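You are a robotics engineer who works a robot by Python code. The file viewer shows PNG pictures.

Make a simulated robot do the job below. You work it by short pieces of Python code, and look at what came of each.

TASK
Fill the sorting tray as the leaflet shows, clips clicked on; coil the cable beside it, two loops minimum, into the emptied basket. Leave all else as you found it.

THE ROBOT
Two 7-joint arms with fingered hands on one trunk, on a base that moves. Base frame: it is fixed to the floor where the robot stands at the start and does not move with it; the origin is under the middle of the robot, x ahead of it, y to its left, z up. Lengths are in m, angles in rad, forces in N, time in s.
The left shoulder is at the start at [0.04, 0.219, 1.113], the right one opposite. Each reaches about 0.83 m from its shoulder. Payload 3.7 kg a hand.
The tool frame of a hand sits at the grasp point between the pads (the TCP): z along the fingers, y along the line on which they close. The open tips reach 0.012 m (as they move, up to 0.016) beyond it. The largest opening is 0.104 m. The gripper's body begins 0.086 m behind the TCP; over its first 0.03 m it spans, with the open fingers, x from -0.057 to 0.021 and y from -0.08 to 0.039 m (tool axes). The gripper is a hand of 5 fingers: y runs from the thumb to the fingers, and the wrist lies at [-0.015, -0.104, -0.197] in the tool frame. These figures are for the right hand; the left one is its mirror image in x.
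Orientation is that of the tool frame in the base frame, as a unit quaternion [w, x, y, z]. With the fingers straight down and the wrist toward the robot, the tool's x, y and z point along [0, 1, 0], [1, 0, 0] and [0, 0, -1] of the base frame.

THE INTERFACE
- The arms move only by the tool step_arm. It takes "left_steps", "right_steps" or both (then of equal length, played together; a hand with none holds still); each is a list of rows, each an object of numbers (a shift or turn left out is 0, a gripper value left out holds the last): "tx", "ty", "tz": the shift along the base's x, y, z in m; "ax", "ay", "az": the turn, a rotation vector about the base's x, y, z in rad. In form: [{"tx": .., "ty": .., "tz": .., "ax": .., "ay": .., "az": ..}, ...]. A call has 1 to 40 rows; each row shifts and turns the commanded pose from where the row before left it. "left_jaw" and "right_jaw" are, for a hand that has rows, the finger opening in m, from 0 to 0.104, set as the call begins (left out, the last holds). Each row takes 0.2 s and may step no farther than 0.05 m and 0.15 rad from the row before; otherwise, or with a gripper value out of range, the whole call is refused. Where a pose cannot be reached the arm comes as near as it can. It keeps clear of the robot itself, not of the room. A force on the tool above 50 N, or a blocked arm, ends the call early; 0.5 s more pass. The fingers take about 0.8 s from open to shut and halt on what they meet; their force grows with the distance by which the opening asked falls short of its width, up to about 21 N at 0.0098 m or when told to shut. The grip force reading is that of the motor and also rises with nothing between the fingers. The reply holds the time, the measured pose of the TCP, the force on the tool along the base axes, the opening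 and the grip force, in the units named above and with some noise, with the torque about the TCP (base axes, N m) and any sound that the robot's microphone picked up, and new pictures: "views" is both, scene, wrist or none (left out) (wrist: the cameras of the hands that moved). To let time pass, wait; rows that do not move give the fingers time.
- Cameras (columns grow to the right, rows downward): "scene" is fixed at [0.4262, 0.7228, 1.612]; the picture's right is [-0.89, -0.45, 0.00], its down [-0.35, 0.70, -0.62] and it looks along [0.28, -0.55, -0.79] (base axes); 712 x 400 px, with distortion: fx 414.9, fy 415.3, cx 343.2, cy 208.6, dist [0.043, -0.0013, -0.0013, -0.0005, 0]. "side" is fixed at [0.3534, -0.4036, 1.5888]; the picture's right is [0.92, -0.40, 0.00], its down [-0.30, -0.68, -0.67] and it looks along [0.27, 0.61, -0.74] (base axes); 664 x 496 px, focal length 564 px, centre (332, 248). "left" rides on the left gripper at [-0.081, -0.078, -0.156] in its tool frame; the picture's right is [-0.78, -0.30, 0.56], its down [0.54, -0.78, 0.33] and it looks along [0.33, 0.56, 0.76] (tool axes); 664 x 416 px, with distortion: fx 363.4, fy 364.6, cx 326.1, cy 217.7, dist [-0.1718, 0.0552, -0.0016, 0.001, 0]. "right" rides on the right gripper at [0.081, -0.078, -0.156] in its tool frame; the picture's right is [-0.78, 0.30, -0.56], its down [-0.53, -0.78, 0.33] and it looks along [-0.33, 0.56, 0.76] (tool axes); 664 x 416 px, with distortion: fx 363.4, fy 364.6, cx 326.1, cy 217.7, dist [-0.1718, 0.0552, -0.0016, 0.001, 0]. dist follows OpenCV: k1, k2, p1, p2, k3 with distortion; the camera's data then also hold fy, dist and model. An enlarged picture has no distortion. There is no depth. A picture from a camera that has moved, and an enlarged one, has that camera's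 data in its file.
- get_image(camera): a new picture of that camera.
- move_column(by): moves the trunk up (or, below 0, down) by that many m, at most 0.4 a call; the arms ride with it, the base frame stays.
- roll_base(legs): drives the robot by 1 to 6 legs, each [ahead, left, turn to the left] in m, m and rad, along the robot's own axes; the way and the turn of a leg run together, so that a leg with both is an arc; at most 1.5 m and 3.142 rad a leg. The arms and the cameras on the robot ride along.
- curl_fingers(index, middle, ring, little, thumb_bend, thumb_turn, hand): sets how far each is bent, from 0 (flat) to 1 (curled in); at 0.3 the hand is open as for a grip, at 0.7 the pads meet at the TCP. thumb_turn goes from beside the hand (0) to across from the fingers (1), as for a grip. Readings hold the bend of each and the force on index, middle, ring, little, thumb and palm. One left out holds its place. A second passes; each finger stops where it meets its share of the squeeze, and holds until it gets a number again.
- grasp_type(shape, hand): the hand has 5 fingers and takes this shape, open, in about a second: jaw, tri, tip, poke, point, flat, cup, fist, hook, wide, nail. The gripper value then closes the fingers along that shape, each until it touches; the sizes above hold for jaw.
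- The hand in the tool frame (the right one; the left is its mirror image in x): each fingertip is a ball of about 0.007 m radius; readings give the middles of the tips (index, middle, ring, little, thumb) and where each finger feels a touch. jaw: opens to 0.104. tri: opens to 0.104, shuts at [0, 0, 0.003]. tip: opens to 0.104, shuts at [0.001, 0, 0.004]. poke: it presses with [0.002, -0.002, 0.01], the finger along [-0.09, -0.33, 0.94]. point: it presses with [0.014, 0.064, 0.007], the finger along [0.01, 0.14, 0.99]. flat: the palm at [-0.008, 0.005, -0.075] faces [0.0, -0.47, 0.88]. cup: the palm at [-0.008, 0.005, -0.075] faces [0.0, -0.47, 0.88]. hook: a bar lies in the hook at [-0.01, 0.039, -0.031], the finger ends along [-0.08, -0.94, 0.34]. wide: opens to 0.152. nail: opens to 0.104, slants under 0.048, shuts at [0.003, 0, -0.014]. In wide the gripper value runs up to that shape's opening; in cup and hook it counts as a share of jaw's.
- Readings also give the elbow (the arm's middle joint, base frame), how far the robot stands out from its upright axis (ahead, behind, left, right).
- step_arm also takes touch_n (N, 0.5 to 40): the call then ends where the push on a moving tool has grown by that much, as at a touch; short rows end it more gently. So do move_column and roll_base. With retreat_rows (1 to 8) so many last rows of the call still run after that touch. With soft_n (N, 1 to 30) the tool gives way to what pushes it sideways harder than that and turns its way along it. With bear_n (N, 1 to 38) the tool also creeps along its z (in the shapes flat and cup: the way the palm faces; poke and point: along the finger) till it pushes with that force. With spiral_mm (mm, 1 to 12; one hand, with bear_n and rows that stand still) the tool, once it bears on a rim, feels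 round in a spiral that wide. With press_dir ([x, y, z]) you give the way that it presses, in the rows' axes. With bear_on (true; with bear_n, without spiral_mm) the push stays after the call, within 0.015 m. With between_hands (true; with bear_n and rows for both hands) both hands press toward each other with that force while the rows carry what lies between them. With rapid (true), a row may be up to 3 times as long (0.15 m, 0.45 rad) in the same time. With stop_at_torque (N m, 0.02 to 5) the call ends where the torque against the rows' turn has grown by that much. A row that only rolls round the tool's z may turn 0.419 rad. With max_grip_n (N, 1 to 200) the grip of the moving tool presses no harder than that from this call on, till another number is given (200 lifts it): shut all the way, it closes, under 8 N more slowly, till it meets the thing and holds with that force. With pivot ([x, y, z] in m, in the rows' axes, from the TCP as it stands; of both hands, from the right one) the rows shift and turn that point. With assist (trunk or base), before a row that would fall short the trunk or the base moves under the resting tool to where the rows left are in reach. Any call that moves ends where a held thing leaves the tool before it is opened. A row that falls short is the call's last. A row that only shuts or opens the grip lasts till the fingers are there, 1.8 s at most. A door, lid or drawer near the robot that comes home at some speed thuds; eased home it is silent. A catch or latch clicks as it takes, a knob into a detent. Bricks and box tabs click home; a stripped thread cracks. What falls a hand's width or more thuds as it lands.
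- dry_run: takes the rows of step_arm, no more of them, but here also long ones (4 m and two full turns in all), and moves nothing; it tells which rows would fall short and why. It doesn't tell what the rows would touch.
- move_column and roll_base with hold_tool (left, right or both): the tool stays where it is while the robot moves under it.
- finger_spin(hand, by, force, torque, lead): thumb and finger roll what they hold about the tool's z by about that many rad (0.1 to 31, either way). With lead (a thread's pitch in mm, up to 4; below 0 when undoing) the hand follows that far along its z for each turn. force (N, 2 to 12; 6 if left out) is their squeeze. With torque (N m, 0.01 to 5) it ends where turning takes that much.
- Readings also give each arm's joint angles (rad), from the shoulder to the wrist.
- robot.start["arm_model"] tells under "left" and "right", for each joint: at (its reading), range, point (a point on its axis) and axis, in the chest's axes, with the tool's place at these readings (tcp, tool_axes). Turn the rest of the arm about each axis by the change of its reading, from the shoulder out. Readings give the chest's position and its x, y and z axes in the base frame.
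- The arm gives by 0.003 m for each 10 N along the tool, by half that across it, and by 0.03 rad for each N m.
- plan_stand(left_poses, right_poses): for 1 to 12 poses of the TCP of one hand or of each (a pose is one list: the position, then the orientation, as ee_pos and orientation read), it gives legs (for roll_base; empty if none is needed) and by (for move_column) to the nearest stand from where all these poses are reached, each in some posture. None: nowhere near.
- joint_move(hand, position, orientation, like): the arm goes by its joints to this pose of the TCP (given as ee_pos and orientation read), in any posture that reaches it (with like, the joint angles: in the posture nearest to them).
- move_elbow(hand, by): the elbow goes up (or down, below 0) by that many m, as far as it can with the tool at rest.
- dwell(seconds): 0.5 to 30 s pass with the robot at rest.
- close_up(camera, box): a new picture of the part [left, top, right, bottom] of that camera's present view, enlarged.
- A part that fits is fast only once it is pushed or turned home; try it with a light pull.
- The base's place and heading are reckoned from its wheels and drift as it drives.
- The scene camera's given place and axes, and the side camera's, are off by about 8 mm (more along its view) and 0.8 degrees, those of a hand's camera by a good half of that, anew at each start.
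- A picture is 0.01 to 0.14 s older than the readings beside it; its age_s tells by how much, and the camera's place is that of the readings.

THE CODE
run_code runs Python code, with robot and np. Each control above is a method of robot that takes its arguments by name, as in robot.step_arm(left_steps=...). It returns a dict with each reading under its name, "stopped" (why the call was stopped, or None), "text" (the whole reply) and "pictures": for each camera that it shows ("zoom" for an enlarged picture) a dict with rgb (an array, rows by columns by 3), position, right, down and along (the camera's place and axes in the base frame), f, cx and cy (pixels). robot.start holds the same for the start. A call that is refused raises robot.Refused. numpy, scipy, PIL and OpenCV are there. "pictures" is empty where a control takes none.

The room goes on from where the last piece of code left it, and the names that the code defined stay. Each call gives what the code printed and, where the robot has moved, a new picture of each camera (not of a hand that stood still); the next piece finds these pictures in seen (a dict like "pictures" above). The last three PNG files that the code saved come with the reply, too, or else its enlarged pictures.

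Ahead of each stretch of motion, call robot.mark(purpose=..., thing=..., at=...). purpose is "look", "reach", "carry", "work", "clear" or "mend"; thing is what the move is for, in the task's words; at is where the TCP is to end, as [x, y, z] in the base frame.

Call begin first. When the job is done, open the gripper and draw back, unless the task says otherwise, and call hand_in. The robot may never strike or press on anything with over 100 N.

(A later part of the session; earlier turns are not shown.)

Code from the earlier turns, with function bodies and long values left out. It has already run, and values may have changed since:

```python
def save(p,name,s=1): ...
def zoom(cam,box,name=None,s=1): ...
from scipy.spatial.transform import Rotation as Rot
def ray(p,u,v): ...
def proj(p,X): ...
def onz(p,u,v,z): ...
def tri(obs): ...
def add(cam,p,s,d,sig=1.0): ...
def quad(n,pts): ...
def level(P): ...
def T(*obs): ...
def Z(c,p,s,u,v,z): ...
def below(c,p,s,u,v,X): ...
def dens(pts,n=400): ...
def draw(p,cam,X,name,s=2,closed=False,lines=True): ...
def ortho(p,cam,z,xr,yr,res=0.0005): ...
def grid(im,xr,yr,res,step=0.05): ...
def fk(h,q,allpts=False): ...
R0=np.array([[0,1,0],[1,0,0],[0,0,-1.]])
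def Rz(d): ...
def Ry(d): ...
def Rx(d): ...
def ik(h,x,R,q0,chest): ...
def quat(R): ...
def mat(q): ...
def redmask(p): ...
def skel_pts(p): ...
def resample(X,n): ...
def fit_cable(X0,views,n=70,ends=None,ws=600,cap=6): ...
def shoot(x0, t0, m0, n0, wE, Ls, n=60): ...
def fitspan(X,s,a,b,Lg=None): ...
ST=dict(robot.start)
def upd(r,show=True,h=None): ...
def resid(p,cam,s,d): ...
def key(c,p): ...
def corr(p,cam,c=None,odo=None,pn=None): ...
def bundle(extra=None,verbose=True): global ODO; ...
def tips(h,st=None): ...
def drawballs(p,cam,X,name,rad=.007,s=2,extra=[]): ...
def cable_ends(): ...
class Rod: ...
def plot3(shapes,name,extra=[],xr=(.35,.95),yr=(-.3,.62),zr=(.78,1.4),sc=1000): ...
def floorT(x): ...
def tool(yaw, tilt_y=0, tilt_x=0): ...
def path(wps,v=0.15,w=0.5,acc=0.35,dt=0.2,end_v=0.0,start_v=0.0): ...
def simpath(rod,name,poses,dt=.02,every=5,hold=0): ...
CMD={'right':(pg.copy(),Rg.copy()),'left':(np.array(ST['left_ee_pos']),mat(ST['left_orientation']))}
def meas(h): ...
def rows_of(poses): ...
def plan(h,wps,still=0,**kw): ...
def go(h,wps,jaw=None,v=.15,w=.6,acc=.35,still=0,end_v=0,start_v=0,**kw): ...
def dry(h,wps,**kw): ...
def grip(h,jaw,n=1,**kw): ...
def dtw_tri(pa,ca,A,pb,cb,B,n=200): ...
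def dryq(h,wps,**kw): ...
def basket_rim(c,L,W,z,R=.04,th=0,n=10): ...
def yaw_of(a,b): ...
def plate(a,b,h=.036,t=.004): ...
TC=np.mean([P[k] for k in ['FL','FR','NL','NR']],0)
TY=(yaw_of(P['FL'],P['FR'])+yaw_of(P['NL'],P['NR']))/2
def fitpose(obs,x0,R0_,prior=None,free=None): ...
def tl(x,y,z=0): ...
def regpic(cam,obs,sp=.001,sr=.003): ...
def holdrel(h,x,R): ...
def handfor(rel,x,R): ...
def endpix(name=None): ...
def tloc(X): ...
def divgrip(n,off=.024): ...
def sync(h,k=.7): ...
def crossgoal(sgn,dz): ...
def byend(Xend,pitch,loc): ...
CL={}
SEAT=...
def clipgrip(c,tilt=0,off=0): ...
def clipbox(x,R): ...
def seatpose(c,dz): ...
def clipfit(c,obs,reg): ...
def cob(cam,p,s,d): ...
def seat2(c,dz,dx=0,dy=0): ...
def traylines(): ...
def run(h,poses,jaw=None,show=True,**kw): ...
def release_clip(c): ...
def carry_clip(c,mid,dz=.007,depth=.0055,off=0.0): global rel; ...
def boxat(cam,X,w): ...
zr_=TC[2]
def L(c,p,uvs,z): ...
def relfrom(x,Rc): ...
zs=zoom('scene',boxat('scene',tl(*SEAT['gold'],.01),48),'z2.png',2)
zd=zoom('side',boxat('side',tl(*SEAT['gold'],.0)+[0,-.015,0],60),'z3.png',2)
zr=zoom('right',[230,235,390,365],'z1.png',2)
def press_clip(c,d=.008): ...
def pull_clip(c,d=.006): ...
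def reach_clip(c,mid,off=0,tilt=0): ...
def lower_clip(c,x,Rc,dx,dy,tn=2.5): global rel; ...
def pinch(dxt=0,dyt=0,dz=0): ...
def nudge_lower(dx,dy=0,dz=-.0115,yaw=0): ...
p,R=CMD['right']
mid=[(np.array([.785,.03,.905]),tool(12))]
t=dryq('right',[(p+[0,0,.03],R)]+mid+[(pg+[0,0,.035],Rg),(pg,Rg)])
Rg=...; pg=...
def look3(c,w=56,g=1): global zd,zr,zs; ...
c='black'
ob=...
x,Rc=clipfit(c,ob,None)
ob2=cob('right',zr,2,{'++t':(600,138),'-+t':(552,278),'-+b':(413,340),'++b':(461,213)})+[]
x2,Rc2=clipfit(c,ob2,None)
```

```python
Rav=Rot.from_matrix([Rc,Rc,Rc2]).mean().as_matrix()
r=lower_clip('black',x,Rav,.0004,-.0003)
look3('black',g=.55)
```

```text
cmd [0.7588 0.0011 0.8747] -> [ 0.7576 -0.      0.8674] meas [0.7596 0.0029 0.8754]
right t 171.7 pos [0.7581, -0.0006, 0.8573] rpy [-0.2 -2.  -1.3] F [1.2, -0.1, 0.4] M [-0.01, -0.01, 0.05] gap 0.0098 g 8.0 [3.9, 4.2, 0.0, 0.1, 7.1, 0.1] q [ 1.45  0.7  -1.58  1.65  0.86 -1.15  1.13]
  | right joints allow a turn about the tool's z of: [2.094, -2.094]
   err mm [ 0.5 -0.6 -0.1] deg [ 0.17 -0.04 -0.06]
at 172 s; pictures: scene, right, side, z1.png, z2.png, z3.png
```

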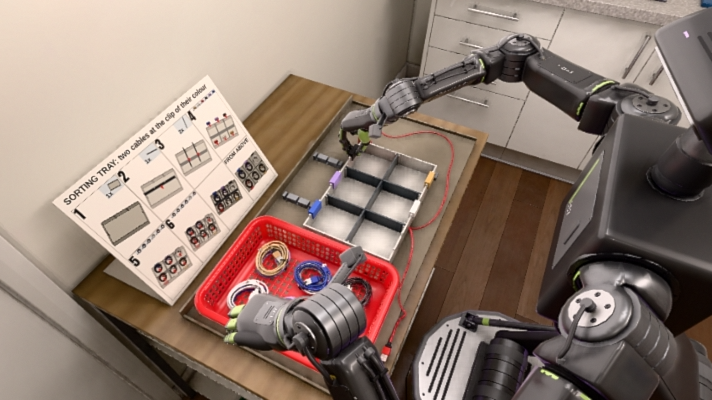

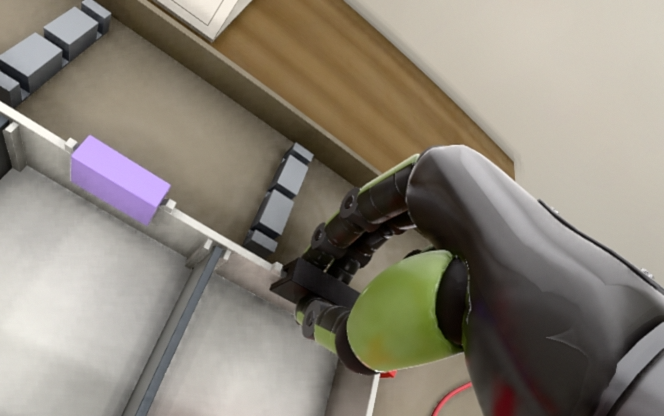

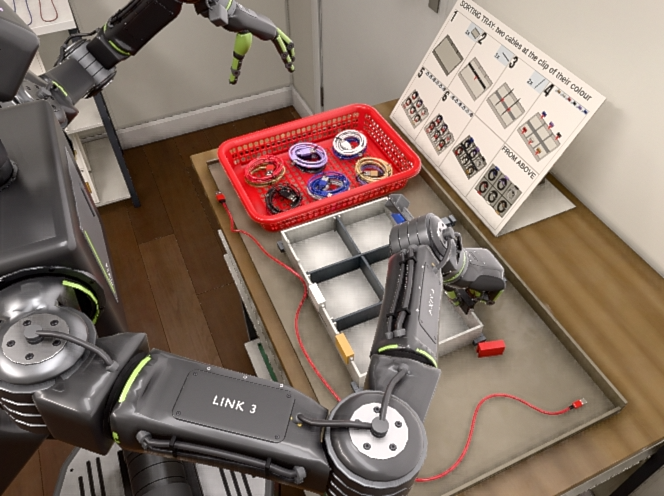

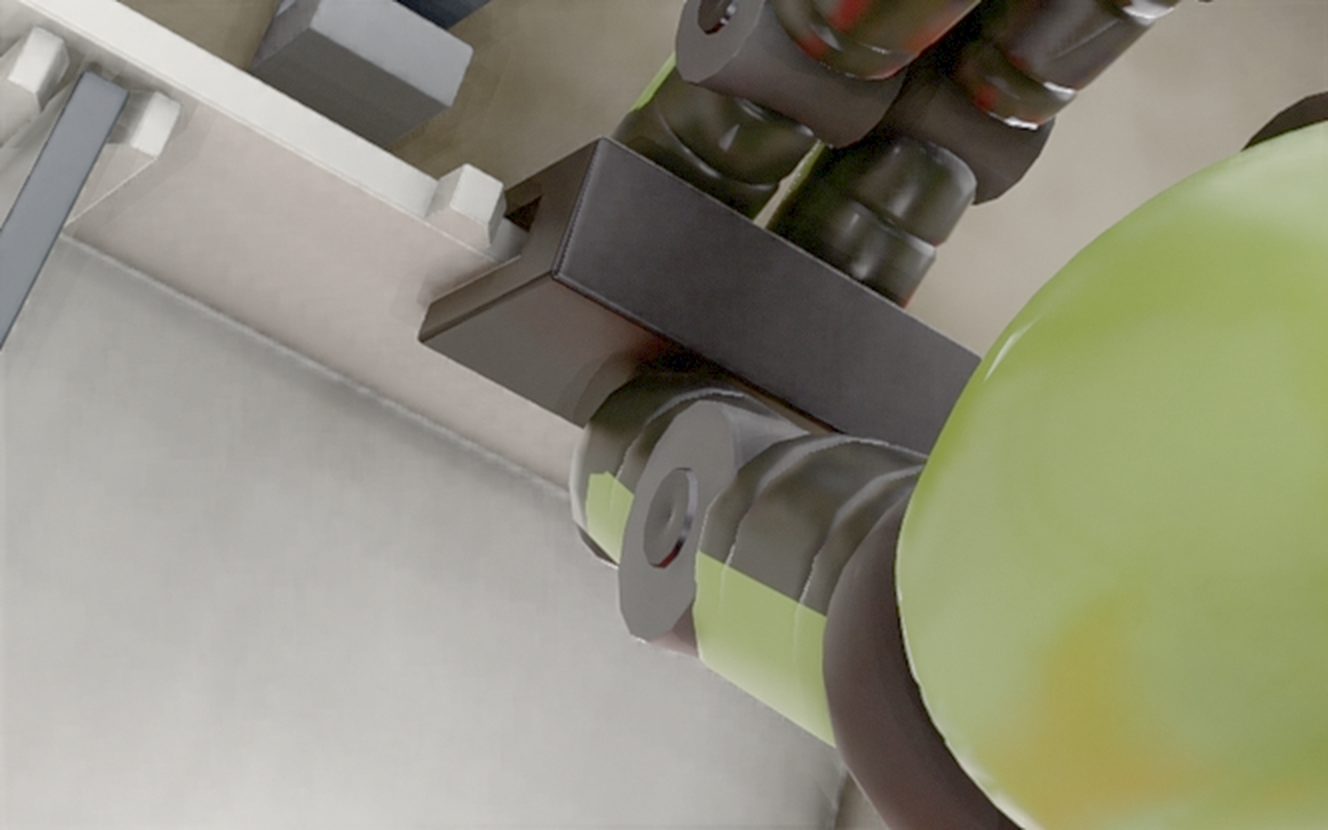

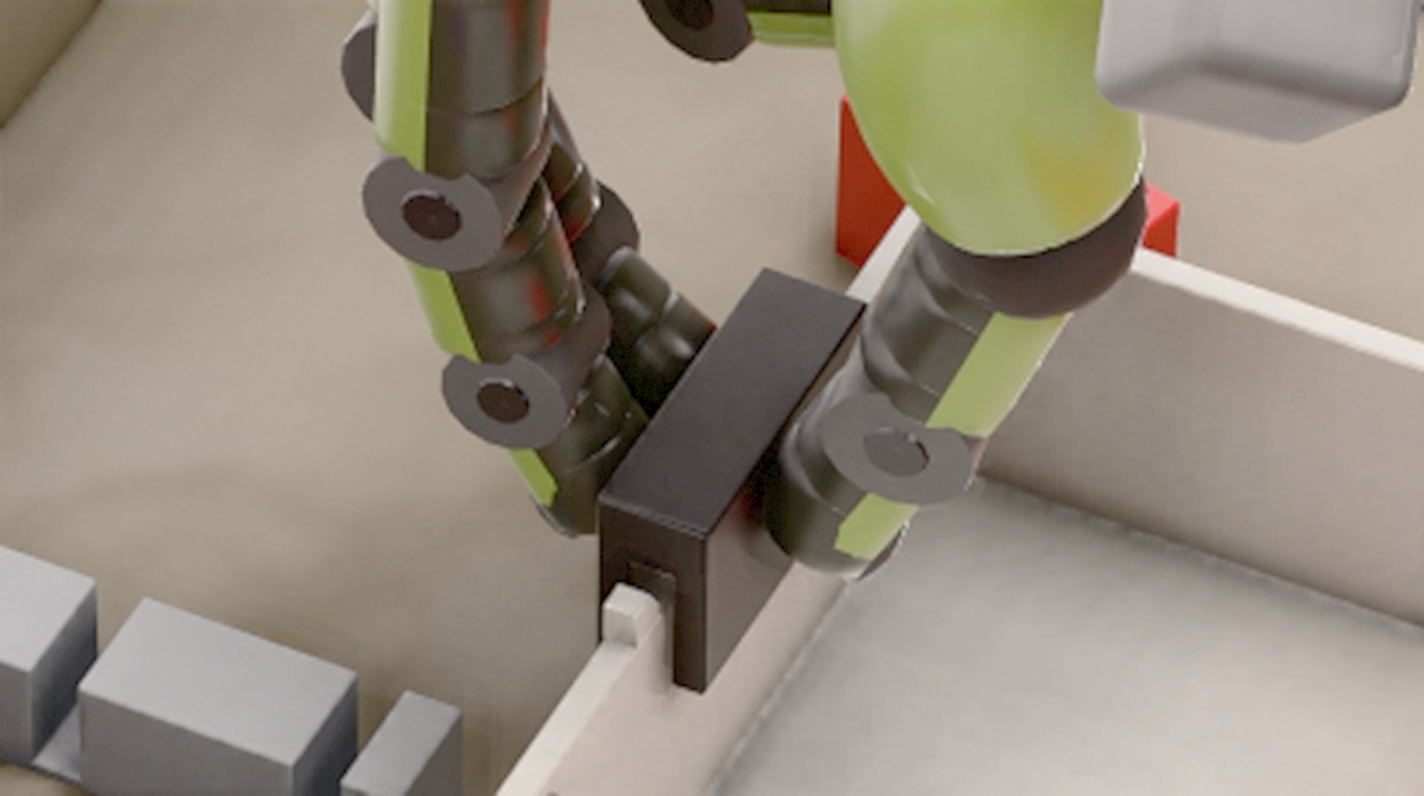

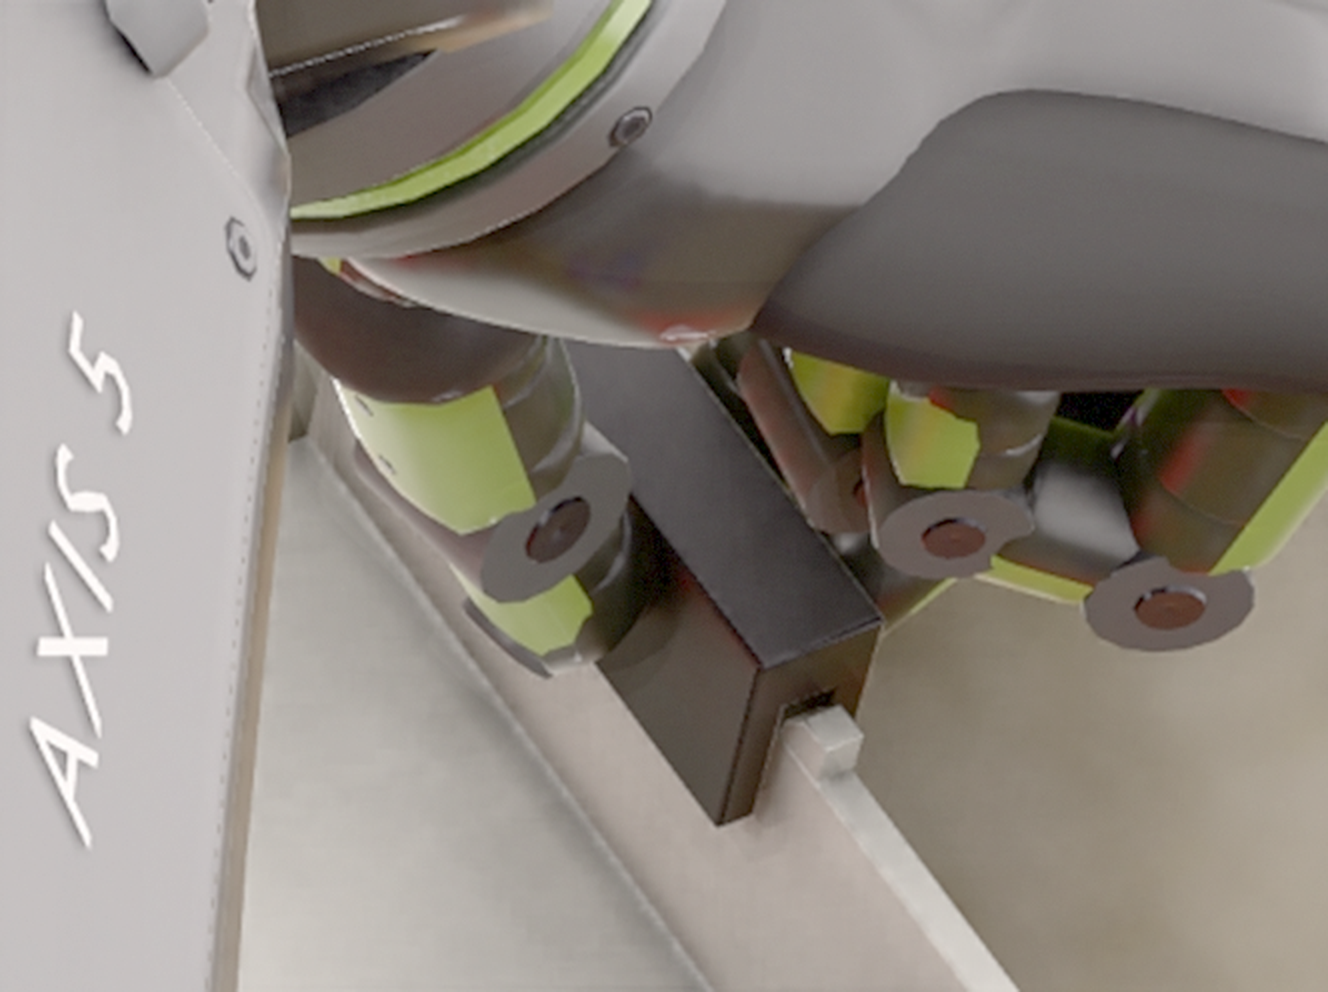

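```python
pm,Rm=meas('right')
X=T(('scene',zs,2,503,400),('right',zr,2,716,12)); X=X[0] if isinstance(X,tuple) else X
Xt=Rm.T@(X-pm); print('distal disc (tool)',np.round(Xt,4))
q=corr(zs,'scene')
for uv in [(430,213),(503,400),(443,385),(563,415),(363,200),(895,450)]:
    d=ray(q,uv[0]/2,uv[1]/2); d=d[1] if isinstance(d,tuple) else d
    o=Rm.T@(q['position']-pm); dd=Rm.T@d; xx=Xt[0] if uv[0]<800 else .009; print(uv,np.round(o+dd*(xx-o[0])/dd[0],4))
print(ST['right_fingertips'])
r=press_clip('black',.010)
if 'snap' in r['text']: 
    r=pull_clip('black',min(.0085,.003+.00065*r['right_force'][2]))
```

```text
distal disc (tool) [ 0.017   0.0193 -0.0099]
(430, 213) [ 0.017   0.029  -0.0325]
(503, 400) [ 0.017   0.0195 -0.0103]
(443, 385) [ 0.017   0.0266 -0.0089]
(563, 415) [ 0.017   0.0124 -0.0116]
(363, 200) [ 0.017   0.0369 -0.0306]
(895, 450) [ 0.009  -0.0222 -0.017 ]
[[0.0082, 0.0112, 0.0043], [-0.009, 0.0113, 0.0041], [-0.0257, -0.0043, -0.0662], [-0.037, -0.0049, -0.0699], [0.0008, -0.0125, 0.0035]]
right t 173.5 pos [0.7587, 0.0006, 0.8525] rpy [-0.1 -2.4 -1.3] F [0.0, 2.2, 6.2] M [0.05, 0.0, 0.03] gap 0.0104 g 13.6 [7.5, 6.7, 0.0, 0.1, 13.8, 0.0] q [ 1.43  0.7  -1.58  1.65  0.84 -1.13  1.14]
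  | right joints allow a turn about the tool's z of: [2.094, -2.094]
  | heard: snap
   err mm [1.1 0.6 5.1] deg [ 0.33 -0.36 -0.06]
right t 174.6 pos [0.7577, 0.0011, 0.8524] rpy [-0.1 -1.9 -1.3] F [0.8, 2.2, -2.4] M [-0.01, -0.02, 0.02] gap 0.0103 g 14.2 [6.9, 6.1, 0.0, 0.0, 12.1, 0.0] q [ 1.45  0.7  -1.6   1.65  0.86 -1.13  1.15]
  | right joints allow a turn about the tool's z of: [2.094, -2.094]
   err mm [ 0.1  1.1 -2. ] deg [ 0.25  0.04 -0.06]
mean force [1.51, 2.49, -2.81]
at 175 s; pictures: scene, right, side
```

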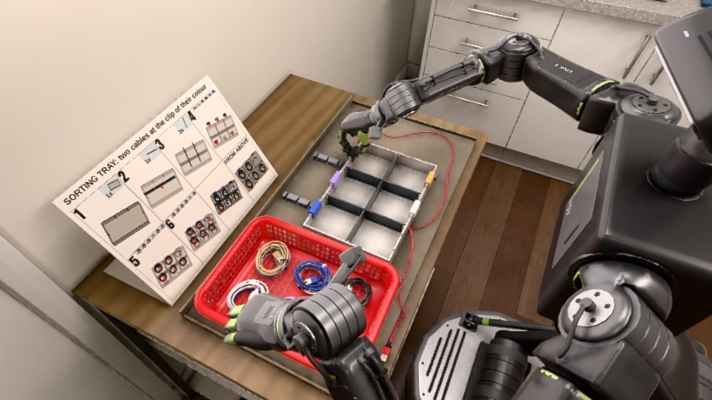

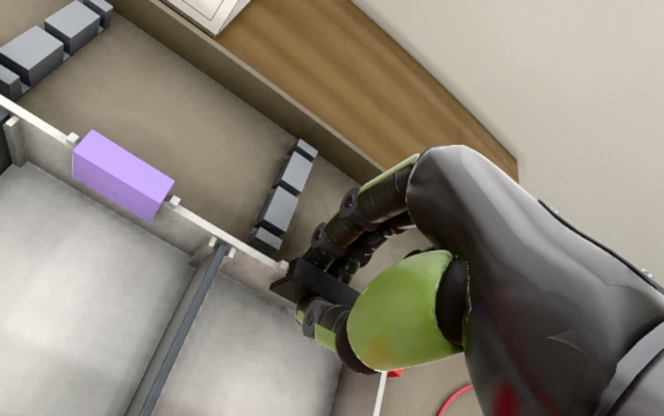

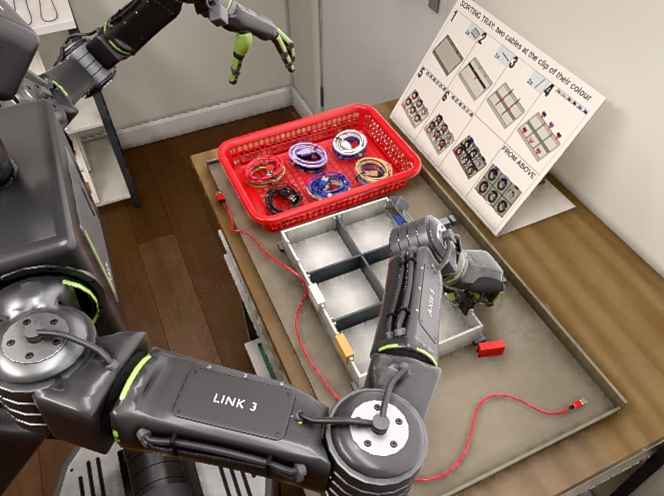

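```python
def fing(open_=True):
    o=1 if open_ else 0; pts=[]
    for xf in (.0088,-.0085):
        J=np.array([[xf,.011+.007*o,.004],[xf,.0195+.006*o,-.010],[xf,.029+.004*o,-.0325],[xf,.033,-.07]])
        for a,b in zip(J[:-1],J[1:]):
            for u in np.linspace(0,1,8): pts.append((a+(b-a)*u,.007))
        for j,rr in ((J[1],.0073),(J[2],.008)):
            for t in np.linspace(0,6.28,16):
                for sx in (-1,1): pts.append((j+[sx*.0083,rr*np.cos(t),rr*np.sin(t)],0))
    return pts
def traydist(X):
    l=tloc(X)/1000; d=np.array([abs(l[0])-.1080,abs(l[1])-.1606,l[2]]); return np.linalg.norm(np.maximum(d,0))+min(d.max(),0)
for tilt,off,sh in [(0,-.009,0),(15,-.008,-.0015),(22,-.008,-.0015),(25,-.007,-.0015),(25,-.009,-.002)]:
    pg,Rg=clipgrip('red',tilt,off); pg=pg+Rg[:,1]*sh
    cl=min(traydist(pg+[0,0,dz]+Rg@a)-rr for a,rr in fing() for dz in np.linspace(0,.03,7))
    p,R=CMD['right']
    mid=[(np.array([.768,-.045,.892]),tool(42,tilt*.6))]
    print(tilt,off,'clear',round(cl*1000,1),pg.round(4),dryq('right',[(p+[0,0,.028],R)]+mid+[(pg+[0,0,.04],Rg),(pg,Rg)]))
```

```text
0 -0.009 clear 0.2 [ 0.7709 -0.0822  0.8282] every row is in reach
15 -0.008 clear 1.0 [ 0.7695 -0.0834  0.8282] right hand would fall short: row 16, 18 (row 16: the arm is stretched; short by 0.014 m and 0.035 rad; no clear posture reaches the last pose from here; it does with the base 0.1 m ahead and 0.0 to the left; it does with the tool turned by [0.244, -0.454, -0.105] rad about the base axes; with assist the robot looks for a place from which the rows are in reach)
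22 -0.008 clear 2.0 [ 0.7695 -0.0834  0.8282] right hand would fall short: row 16, 17, 19 (row 16: the arm is stretched; short by 0.008 m and 0.087 rad; no clear posture reaches the last pose from here; it does with the base 0.1 m ahead and 0.0 to the left; it does with the tool turned by [-0.14, -0.506, 0.0] rad about the base axes; with assist the robot looks for a place from which the rows are in reach)
25 -0.007 clear 1.5 [ 0.7686 -0.0831  0.8282] right hand would fall short: row 15, 16, 17, 19 (row 15: the arm is stretched; short by 0.005 m and 0.052 rad; no clear posture reaches the last pose from here; it does with the base 0.1 m ahead and 0.0 to the left; it does with the tool turned by [-0.14, -0.506, 0.0] rad about the base axes; with assist the robot looks for a place from which the rows are in reach)
25 -0.009 clear 3.3 [ 0.7704 -0.0841  0.8282] right hand would fall short: row 15, 16, 17, 19 (row 15: the arm is stretched; short by 0.005 m and 0.07 rad; no clear posture reaches the last pose from here; it does with the base 0.1 m ahead and 0.0 to the left; it does with the tool turned by [-0.14, -0.506, 0.0] rad about the base axes; with assist the robot looks for a place from which the rows are in reach)
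at 175 s; pictures: scene, side
```

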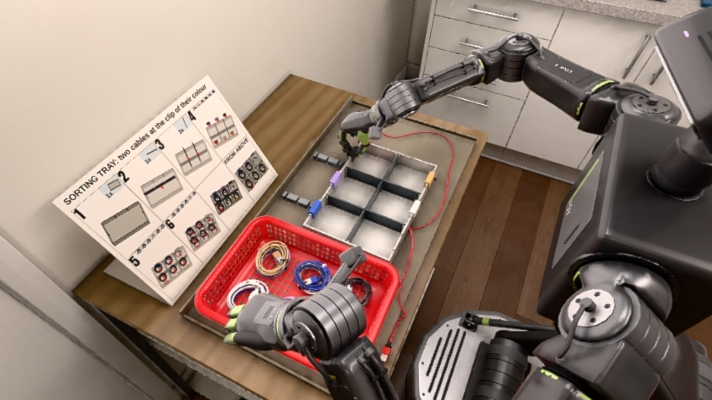

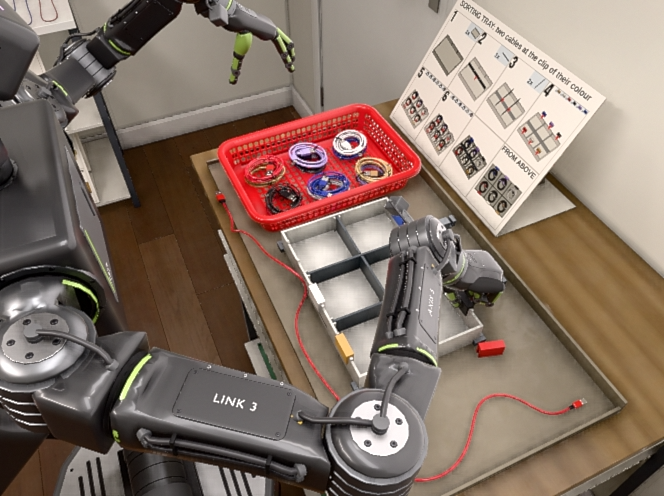

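```python
xr_,ar_=CL['red']; Rcl=Rz(ar_)   # clip: x across, y along
def clipdist(X):
    l=Rcl.T@(X-xr_)+[0,0,.01125]; d=np.abs(l)-[.006,.0197,.01125]; return np.linalg.norm(np.maximum(d,0))+min(d.max(),0)
F=fing(); FA=np.array([a for a,_ in F]); FR=np.array([r_ for _,r_ in F])
def traydist_v(X):
    l=(X-TC)@Rz(TY); d=np.stack([abs(l[:,0])-.1080,abs(l[:,1])-.1606,l[:,2]],1); return np.linalg.norm(np.maximum(d,0),axis=1)+np.minimum(d.max(1),0)
res=[]
for dps in (0,-6,-12,-18):
  for tx in (0,6,12):
    for off in (-.004,-.006,-.008):
      for sh in (0,-.002):
        Rg=tool(ar_+dps,0,-tx); Rg=Rg if (Rg[:,2]@Rcl[:,0])>-1e-6 else tool(ar_+dps,0,tx)
        pg=xr_+Rcl@[sh,off,-.004]
        cl=min((traydist_v(pg+[0,0,dz]+FA@Rg.T)-FR).min() for dz in np.linspace(0,.03,7))
        tp=[pg+Rg@a for a in ([.0092,.018,.004],[-.0078,.0175,.003],[.0005,-.018,.003])]
        cc=min(clipdist(t+[0,0,dz])-.007 for t in tp for dz in (0,.005,.01))
        res.append((round(cl*1000,1),round(cc*1000,1),dps,tx,off,sh,round((Rcl.T@(tp[1]-xr_))[1]*1000,1)))
for r_ in sorted(res,key=lambda r:-min(r[0],r[1]+1))[:22]: print(r_)
```

```text
(np.float64(4.0), np.float64(2.7), -12, 6, -0.008, 0, np.float64(-19.3))
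(np.float64(4.0), np.float64(2.7), -12, 12, -0.008, 0, np.float64(-19.3))
(np.float64(4.1), np.float64(2.5), -12, 0, -0.008, 0, np.float64(-19.3))
(np.float64(6.1), np.float64(1.5), -18, 6, -0.008, 0, np.float64(-20.9))
(np.float64(4.3), np.float64(1.5), -18, 12, -0.006, 0, np.float64(-18.9))
(np.float64(6.1), np.float64(1.5), -18, 12, -0.008, 0, np.float64(-20.9))
(np.float64(4.2), np.float64(1.4), -18, 6, -0.006, 0, np.float64(-18.9))
(np.float64(2.4), np.float64(1.5), -18, 12, -0.004, 0, np.float64(-16.9))
(np.float64(2.3), np.float64(1.8), -6, 12, -0.008, -0.002, np.float64(-17.6))
(np.float64(6.1), np.float64(1.3), -18, 0, -0.008, 0, np.float64(-20.8))
(np.float64(2.3), np.float64(1.4), -18, 6, -0.004, 0, np.float64(-16.9))
(np.float64(2.2), np.float64(2.7), -12, 12, -0.006, 0, np.float64(-17.3))
(np.float64(2.3), np.float64(1.2), -18, 0, -0.004, 0, np.float64(-16.8))
(np.float64(4.2), np.float64(1.2), -18, 0, -0.006, 0, np.float64(-18.8))
(np.float64(2.1), np.float64(3.6), -6, 0, -0.008, 0, np.float64(-17.6))
(np.float64(2.1), np.float64(2.5), -12, 0, -0.006, 0, np.float64(-17.3))
(np.float64(2.0), np.float64(1.8), -6, 6, -0.008, -0.002, np.float64(-17.6))
(np.float64(2.0), np.float64(2.7), -12, 6, -0.006, 0, np.float64(-17.3))
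(np.float64(1.9), np.float64(1.6), -6, 0, -0.008, -0.002, np.float64(-17.6))
(np.float64(1.8), np.float64(3.8), -6, 12, -0.008, 0, np.float64(-17.6))
(np.float64(1.7), np.float64(3.8), -6, 6, -0.008, 0, np.float64(-17.6))
(np.float64(2.5), np.float64(0.7), -12, 6, -0.006, -0.002, np.float64(-17.3))
at 175 s; pictures: none, as the robot has not moved
```

```python
Rg=tool(ar_-15); pg=xr_+Rcl@[0,-.006,-.0048]
release_clip('black')
p,R=CMD['right']
robot.mark(purpose='reach',thing='red clip',at=list(map(float,pg)))
r=go('right',[(p+[0,0,.025],R),(np.array([.765,-.045,.888]),tool(36)),(pg+[0,0,.05],Rg),(pg+[0,0,.036],Rg)],v=.15,w=.65,acc=.25,still=1)
zz=zoom('right',[160,180,400,330],'z.png',2)
tp=tips('right')
drawballs(zz,'right',tp,'z.png',s=2,extra=clipbox(CL['red'][0],Rz(CL['red'][1]))+traylines()[:2])
zs=zoom('side',boxat('side',xr_+[0,0,.02],90)); drawballs(zs,'side',tp,'z2.png',s=2,extra=clipbox(CL['red'][0],Rz(CL['red'][1]))+traylines()[:2])
zs=zoom('scene',boxat('scene',xr_+[0,0,.02],70)); drawballs(zs,'scene',tp,'z3.png',s=2,extra=clipbox(CL['red'][0],Rz(CL['red'][1]))+traylines()[:2])
```

```text
right t 176.1 pos [0.7585, 0.0005, 0.8573] rpy [-0.1 -2.  -1.3] F [-0.2, 0.2, 0.2] M [-0.05, 0.0, -0.03] gap 0.0223 g 0.1 [0.1, 0.0, 0.1, 0.1, 0.0, 0.0] q [ 1.46  0.7  -1.6   1.65  0.86 -1.14  1.14]
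  | right joints allow a turn about the tool's z of: [2.094, -2.094]
   err mm [ 0.8 -0.3  2.3] deg [ 0.24 -0.05 -0.04]
right t 179.2 pos [0.7687, -0.0827, 0.8671] rpy [ 0.2  0.1 59.3] F [-0.1, -0.7, 0.2] M [0.0, 0.0, 0.01] gap 0.0226 g 0.0 [0.0, 0.1, 0.1, 0.1, 0.1, 0.0] q [ 1.36  0.77 -1.34  1.12  1.86 -1.1  -0.81]
  | right joints allow a turn about the tool's z of: [3.142, -0.698]
   err mm [ 0.8 -1.   3.7] deg [0.06 0.22 0.04]
at 179 s; pictures: scene, right, side, z.png, z2.png, z3.png
```

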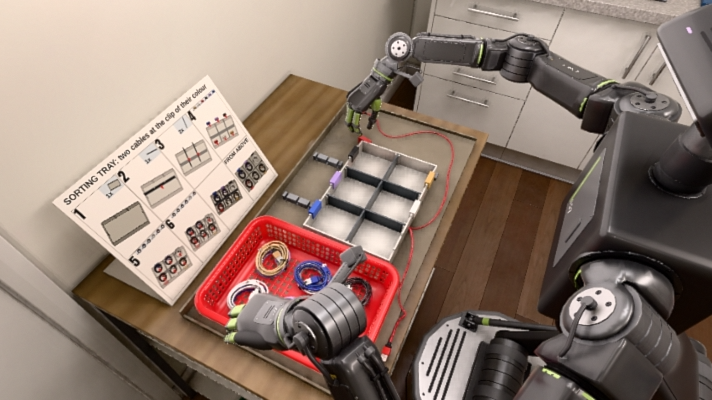

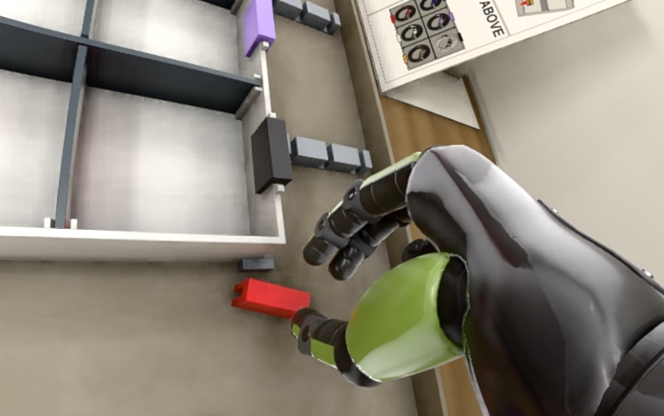

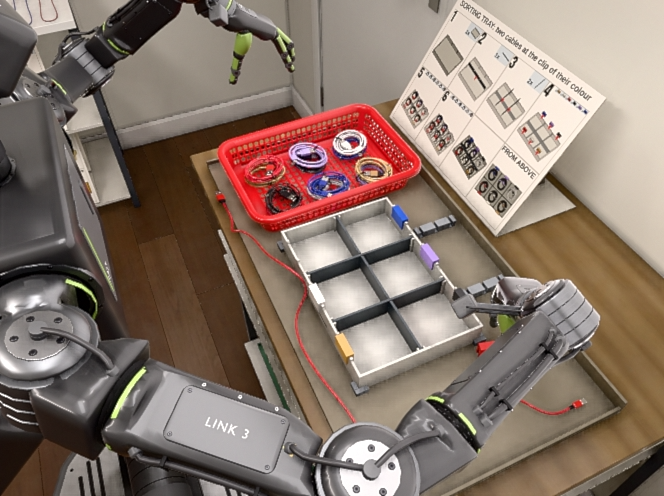

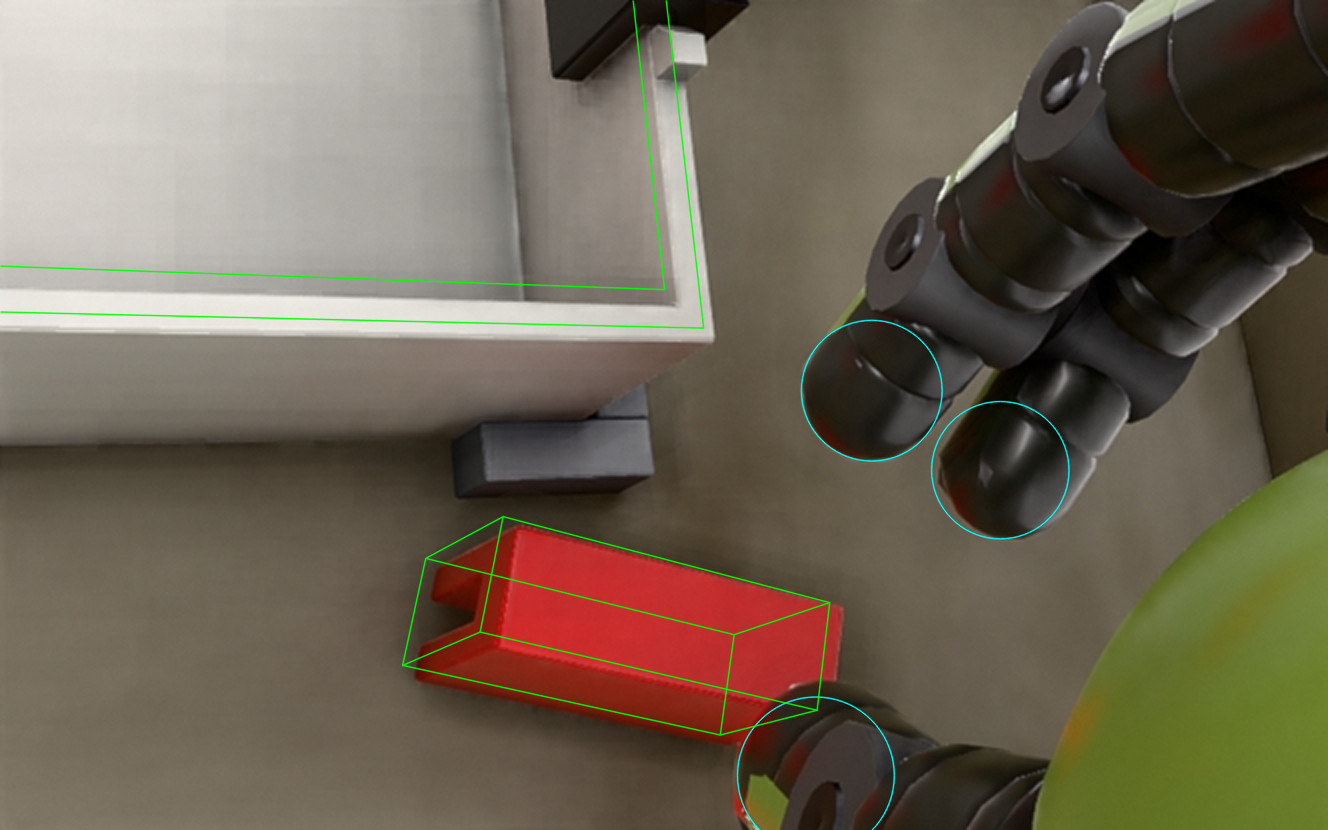

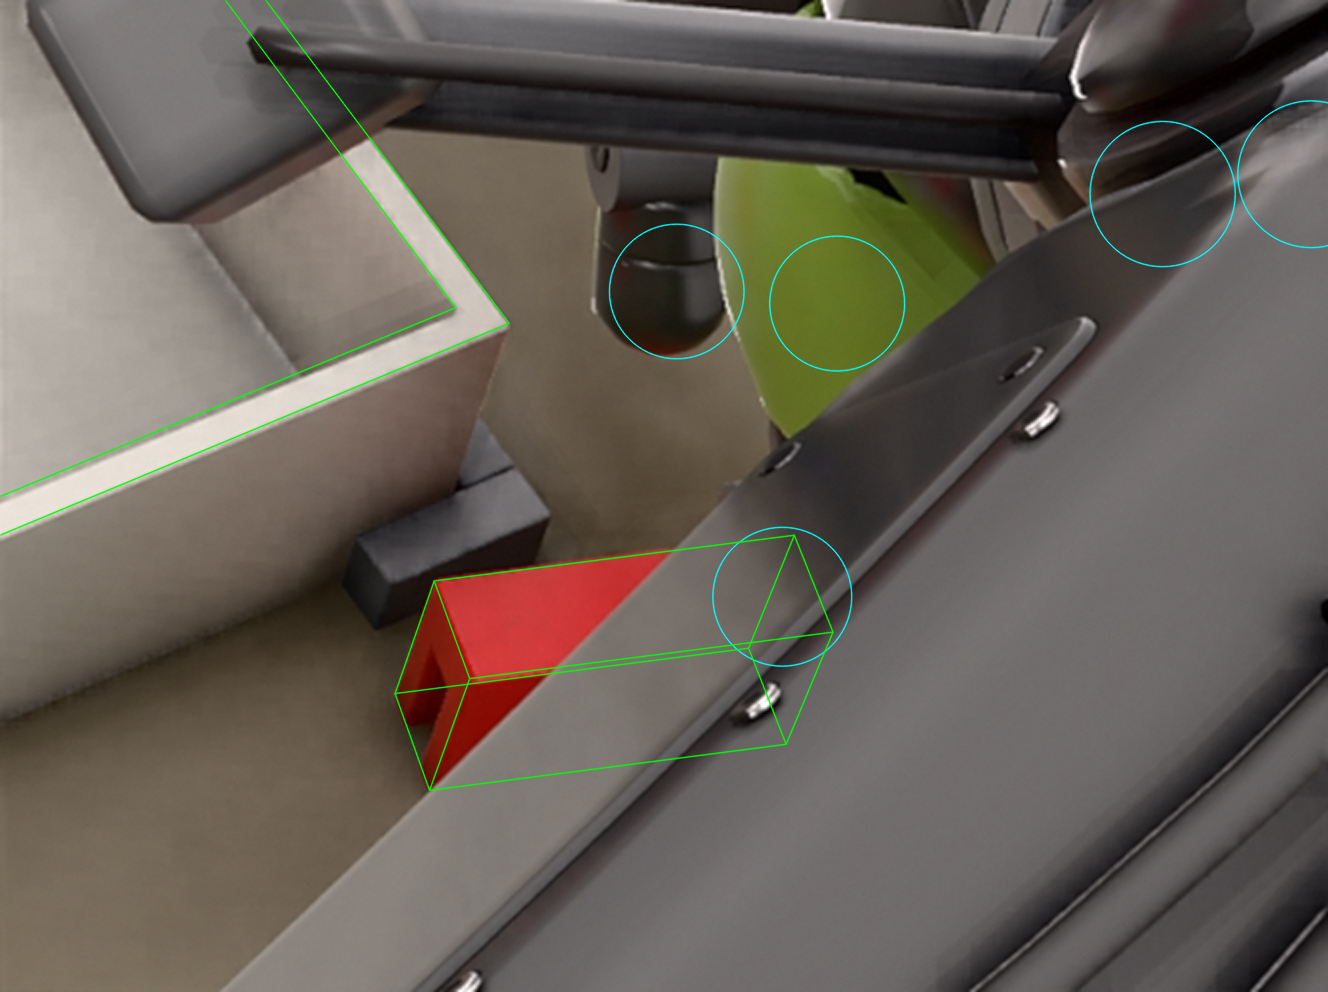

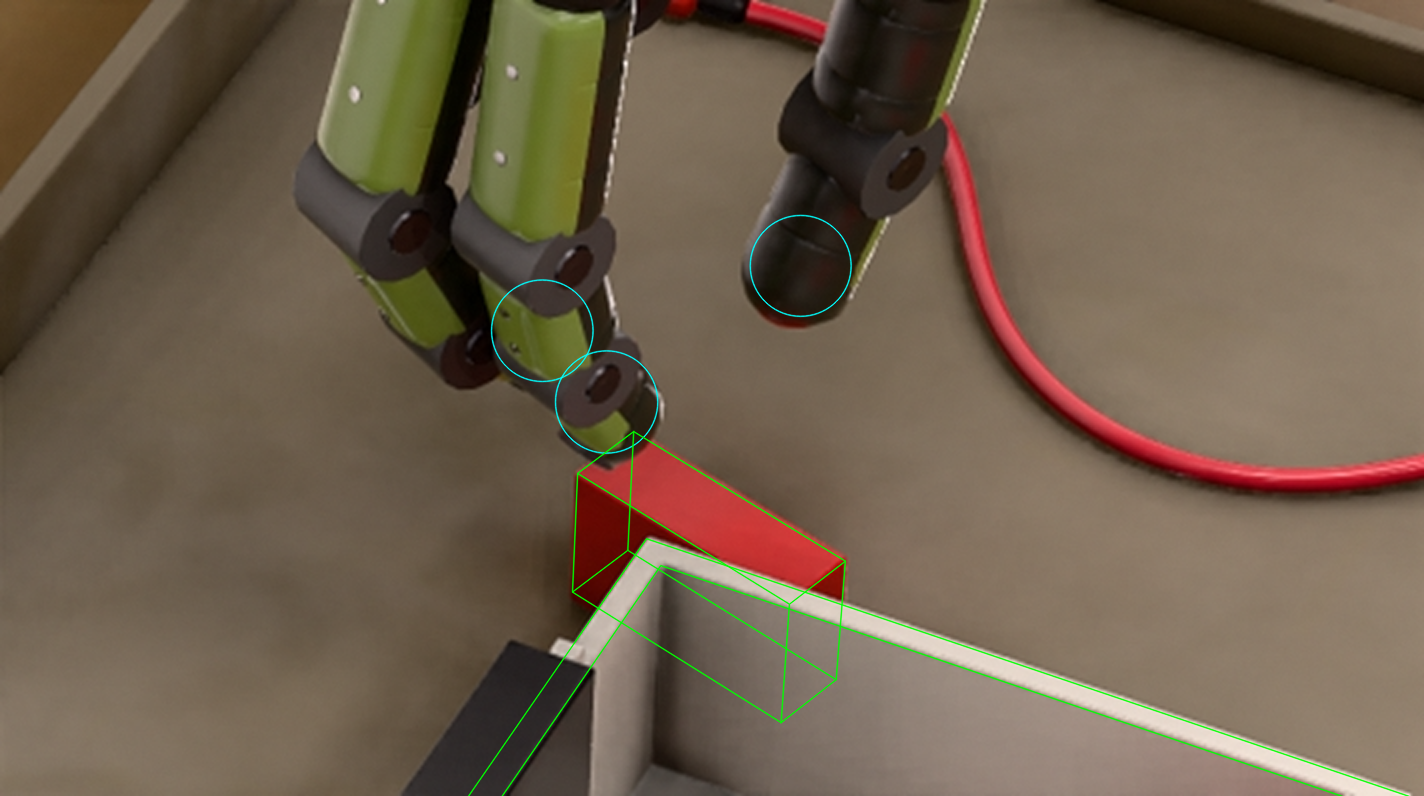

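```python
r=go('right',[(pg+[.0005,-.0004,-.001],Rg)],v=.03,acc=.1,touch_n=3)
if not r['stopped']:
    zz=zoom('right',[230,235,390,365],'z1.png',1)
    pinch(0,0)
zz=zoom('right',[230,235,390,365],'z2.png',2)
print(ST['right_fingertips'])
```

```text
right t 181.6 pos [0.7681, -0.0833, 0.8275] rpy [ 0.1 -0.1 59.1] F [0.1, -0.6, 0.6] M [0.03, 0.03, -0.02] gap 0.0229 g 0.0 [1.4, 0.0, 0.0, 0.0, 0.1, 0.1] q [ 1.32  0.76 -1.39  1.08  1.88 -1.03 -0.87]
  | right joints allow a turn about the tool's z of: [2.967, -0.524]
   err mm [-0.3 -1.2  1.1] deg [ 0.14  0.08 -0.07]
right t 183.2 pos [0.7679, -0.0828, 0.8272] rpy [ 0.2  0.1 59.1] F [0.3, 0.1, -0.1] M [-0.04, 0.0, 0.0] gap 0.0104 g 8.2 [3.7, 3.2, 0.1, 0.0, 7.0, 0.0] q [ 1.32  0.76 -1.39  1.08  1.88 -1.03 -0.87]
  | right joints allow a turn about the tool's z of: [2.967, -0.524]
   err mm [-0.5 -0.7  0.8] deg [ 0.06  0.22 -0.07]
[[0.0094, 0.01, 0.0041], [-0.0092, 0.0117, 0.0036], [-0.0248, -0.0064, -0.062], [-0.0363, -0.0083, -0.0686], [-0.0003, -0.0131, 0.0033]]
at 183 s; pictures: scene, right, side, z1.png, z2.png
```

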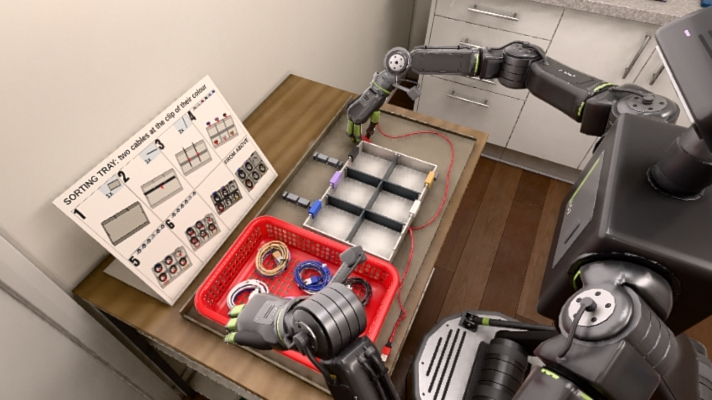

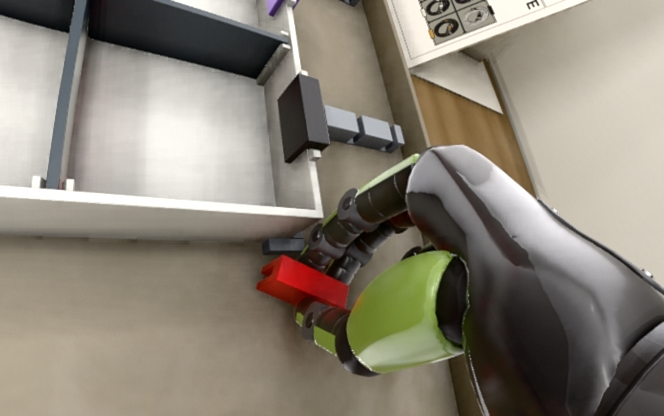

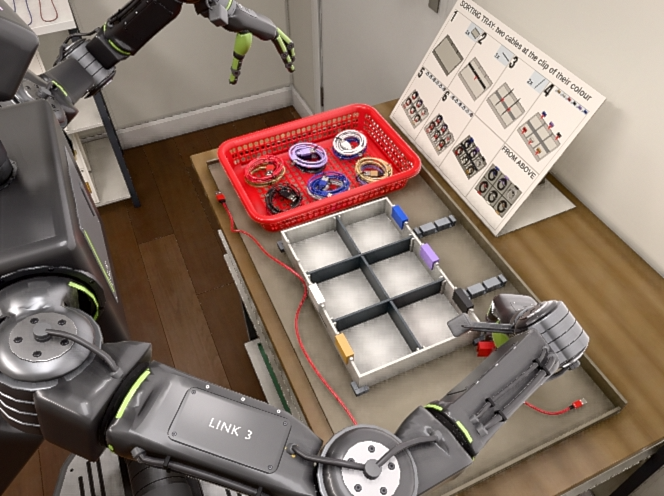

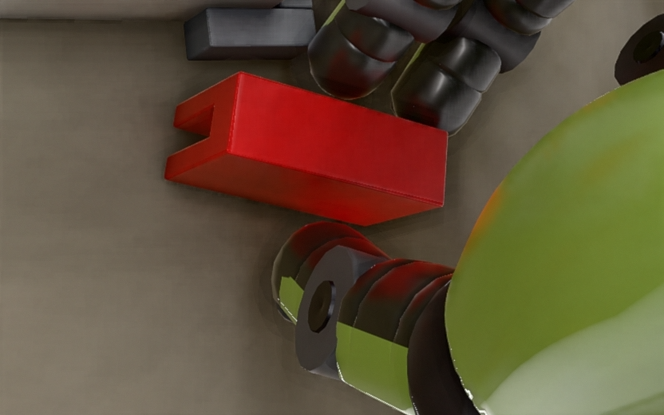

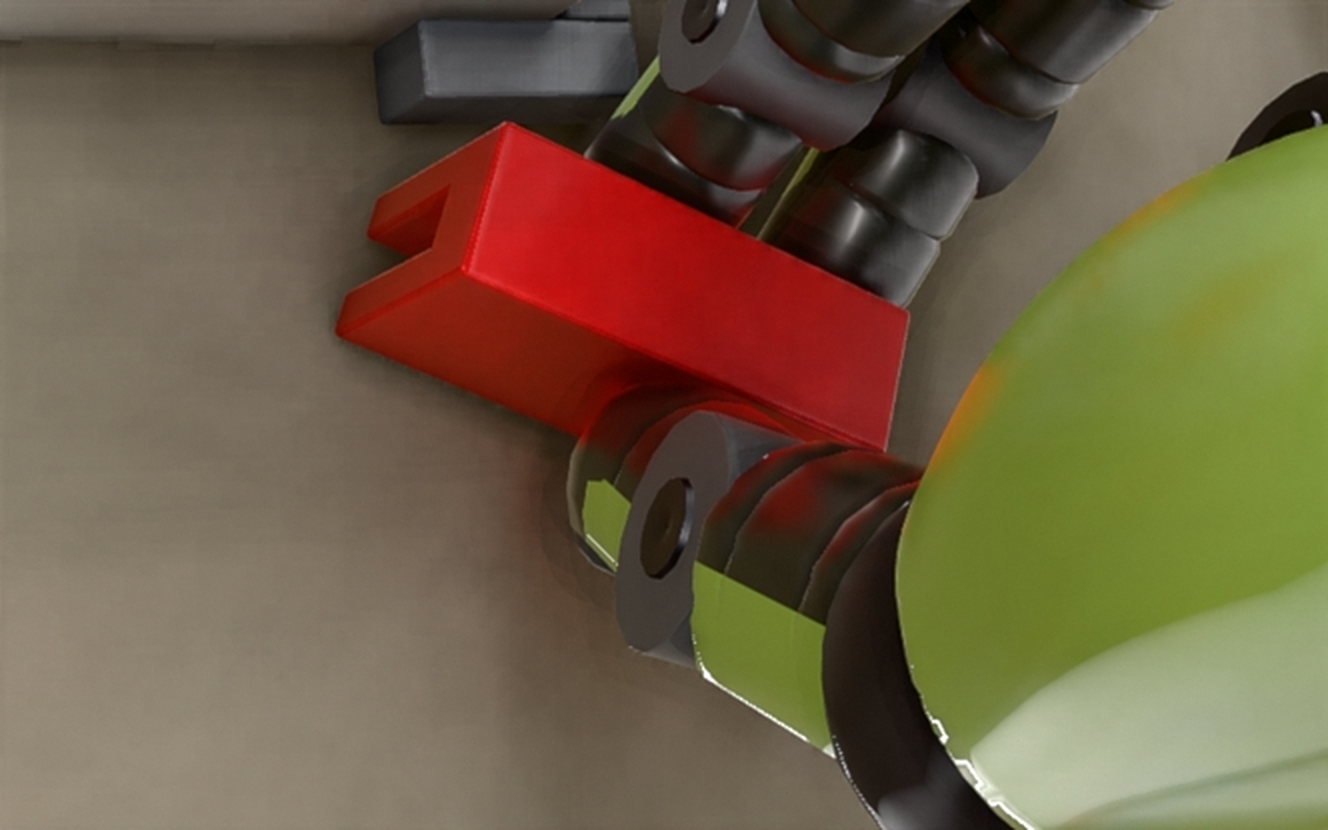

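```python
ob2=cob('right',zz,2,{'++t':(506,120),'-+t':(463,270),'-+b':(335,334),'++b':(377,203),'+-t':(910,311)})
pm,Rm=meas('right')
x2,Rc2=fitpose(ob2,pm+[0,0,.005],Rz(63),prior=[1,1,.001,.02,.02,.3],free=[.02,.005,.02])
rel=relfrom(x2,Rc2); print(np.round(rel['t'],4),np.round(Rot.from_matrix(R0@rel['R']).as_euler('xyz',degrees=True),1))
rel['t'][2]=-.005
ph,Rh=handfor(rel,*seatpose('red',.007)); p,R=CMD['right']
wps=[(p+[.001,-.003,.02],R),(p+[0,-.002,.05],R),(np.array([.665,.05,.915]),tool(26)),(ph+[0,0,.02],Rh),(ph,Rh)]
t=dryq('right',wps+[(ph-[0,0,.03],Rh)]); print(t)
if t.startswith('every') and abs(rel['t'][0]-.006)<.004:
    robot.mark(purpose='carry',thing='red clip',at=list(map(float,ph)))
    go('right',wps,v=.18,w=.6,acc=.22,still=2); look3('red')
```

```text
res [-0.5  1.6  0.2 -0.8  0.2  0.4  0.3 -1.2 -0.3  0. ] scale [0.0157 0.0015 0.024 ]
[ 0.0058 -0.0016 -0.0061] [-0.4  1.9  7. ]
every row is in reach
right t 187.2 pos [0.5469, 0.2053, 0.877] rpy [ 0.3 -1.7 -6.2] F [0.6, -0.9, 0.0] M [-0.03, 0.03, 0.02] gap 0.0104 g 8.3 [4.0, 2.9, 0.0, 0.1, 6.9, 0.1] q [ 1.53  0.16 -1.68  2.1   0.87 -1.79  2.01]
  | right joints allow a turn about the tool's z of: [1.047, -4.712]
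   err mm [1.6 1.  2.3] deg [-0.24  0.21  0.23]
at 187 s; pictures: scene, right, side, z1.png, z2.png, z3.png
```

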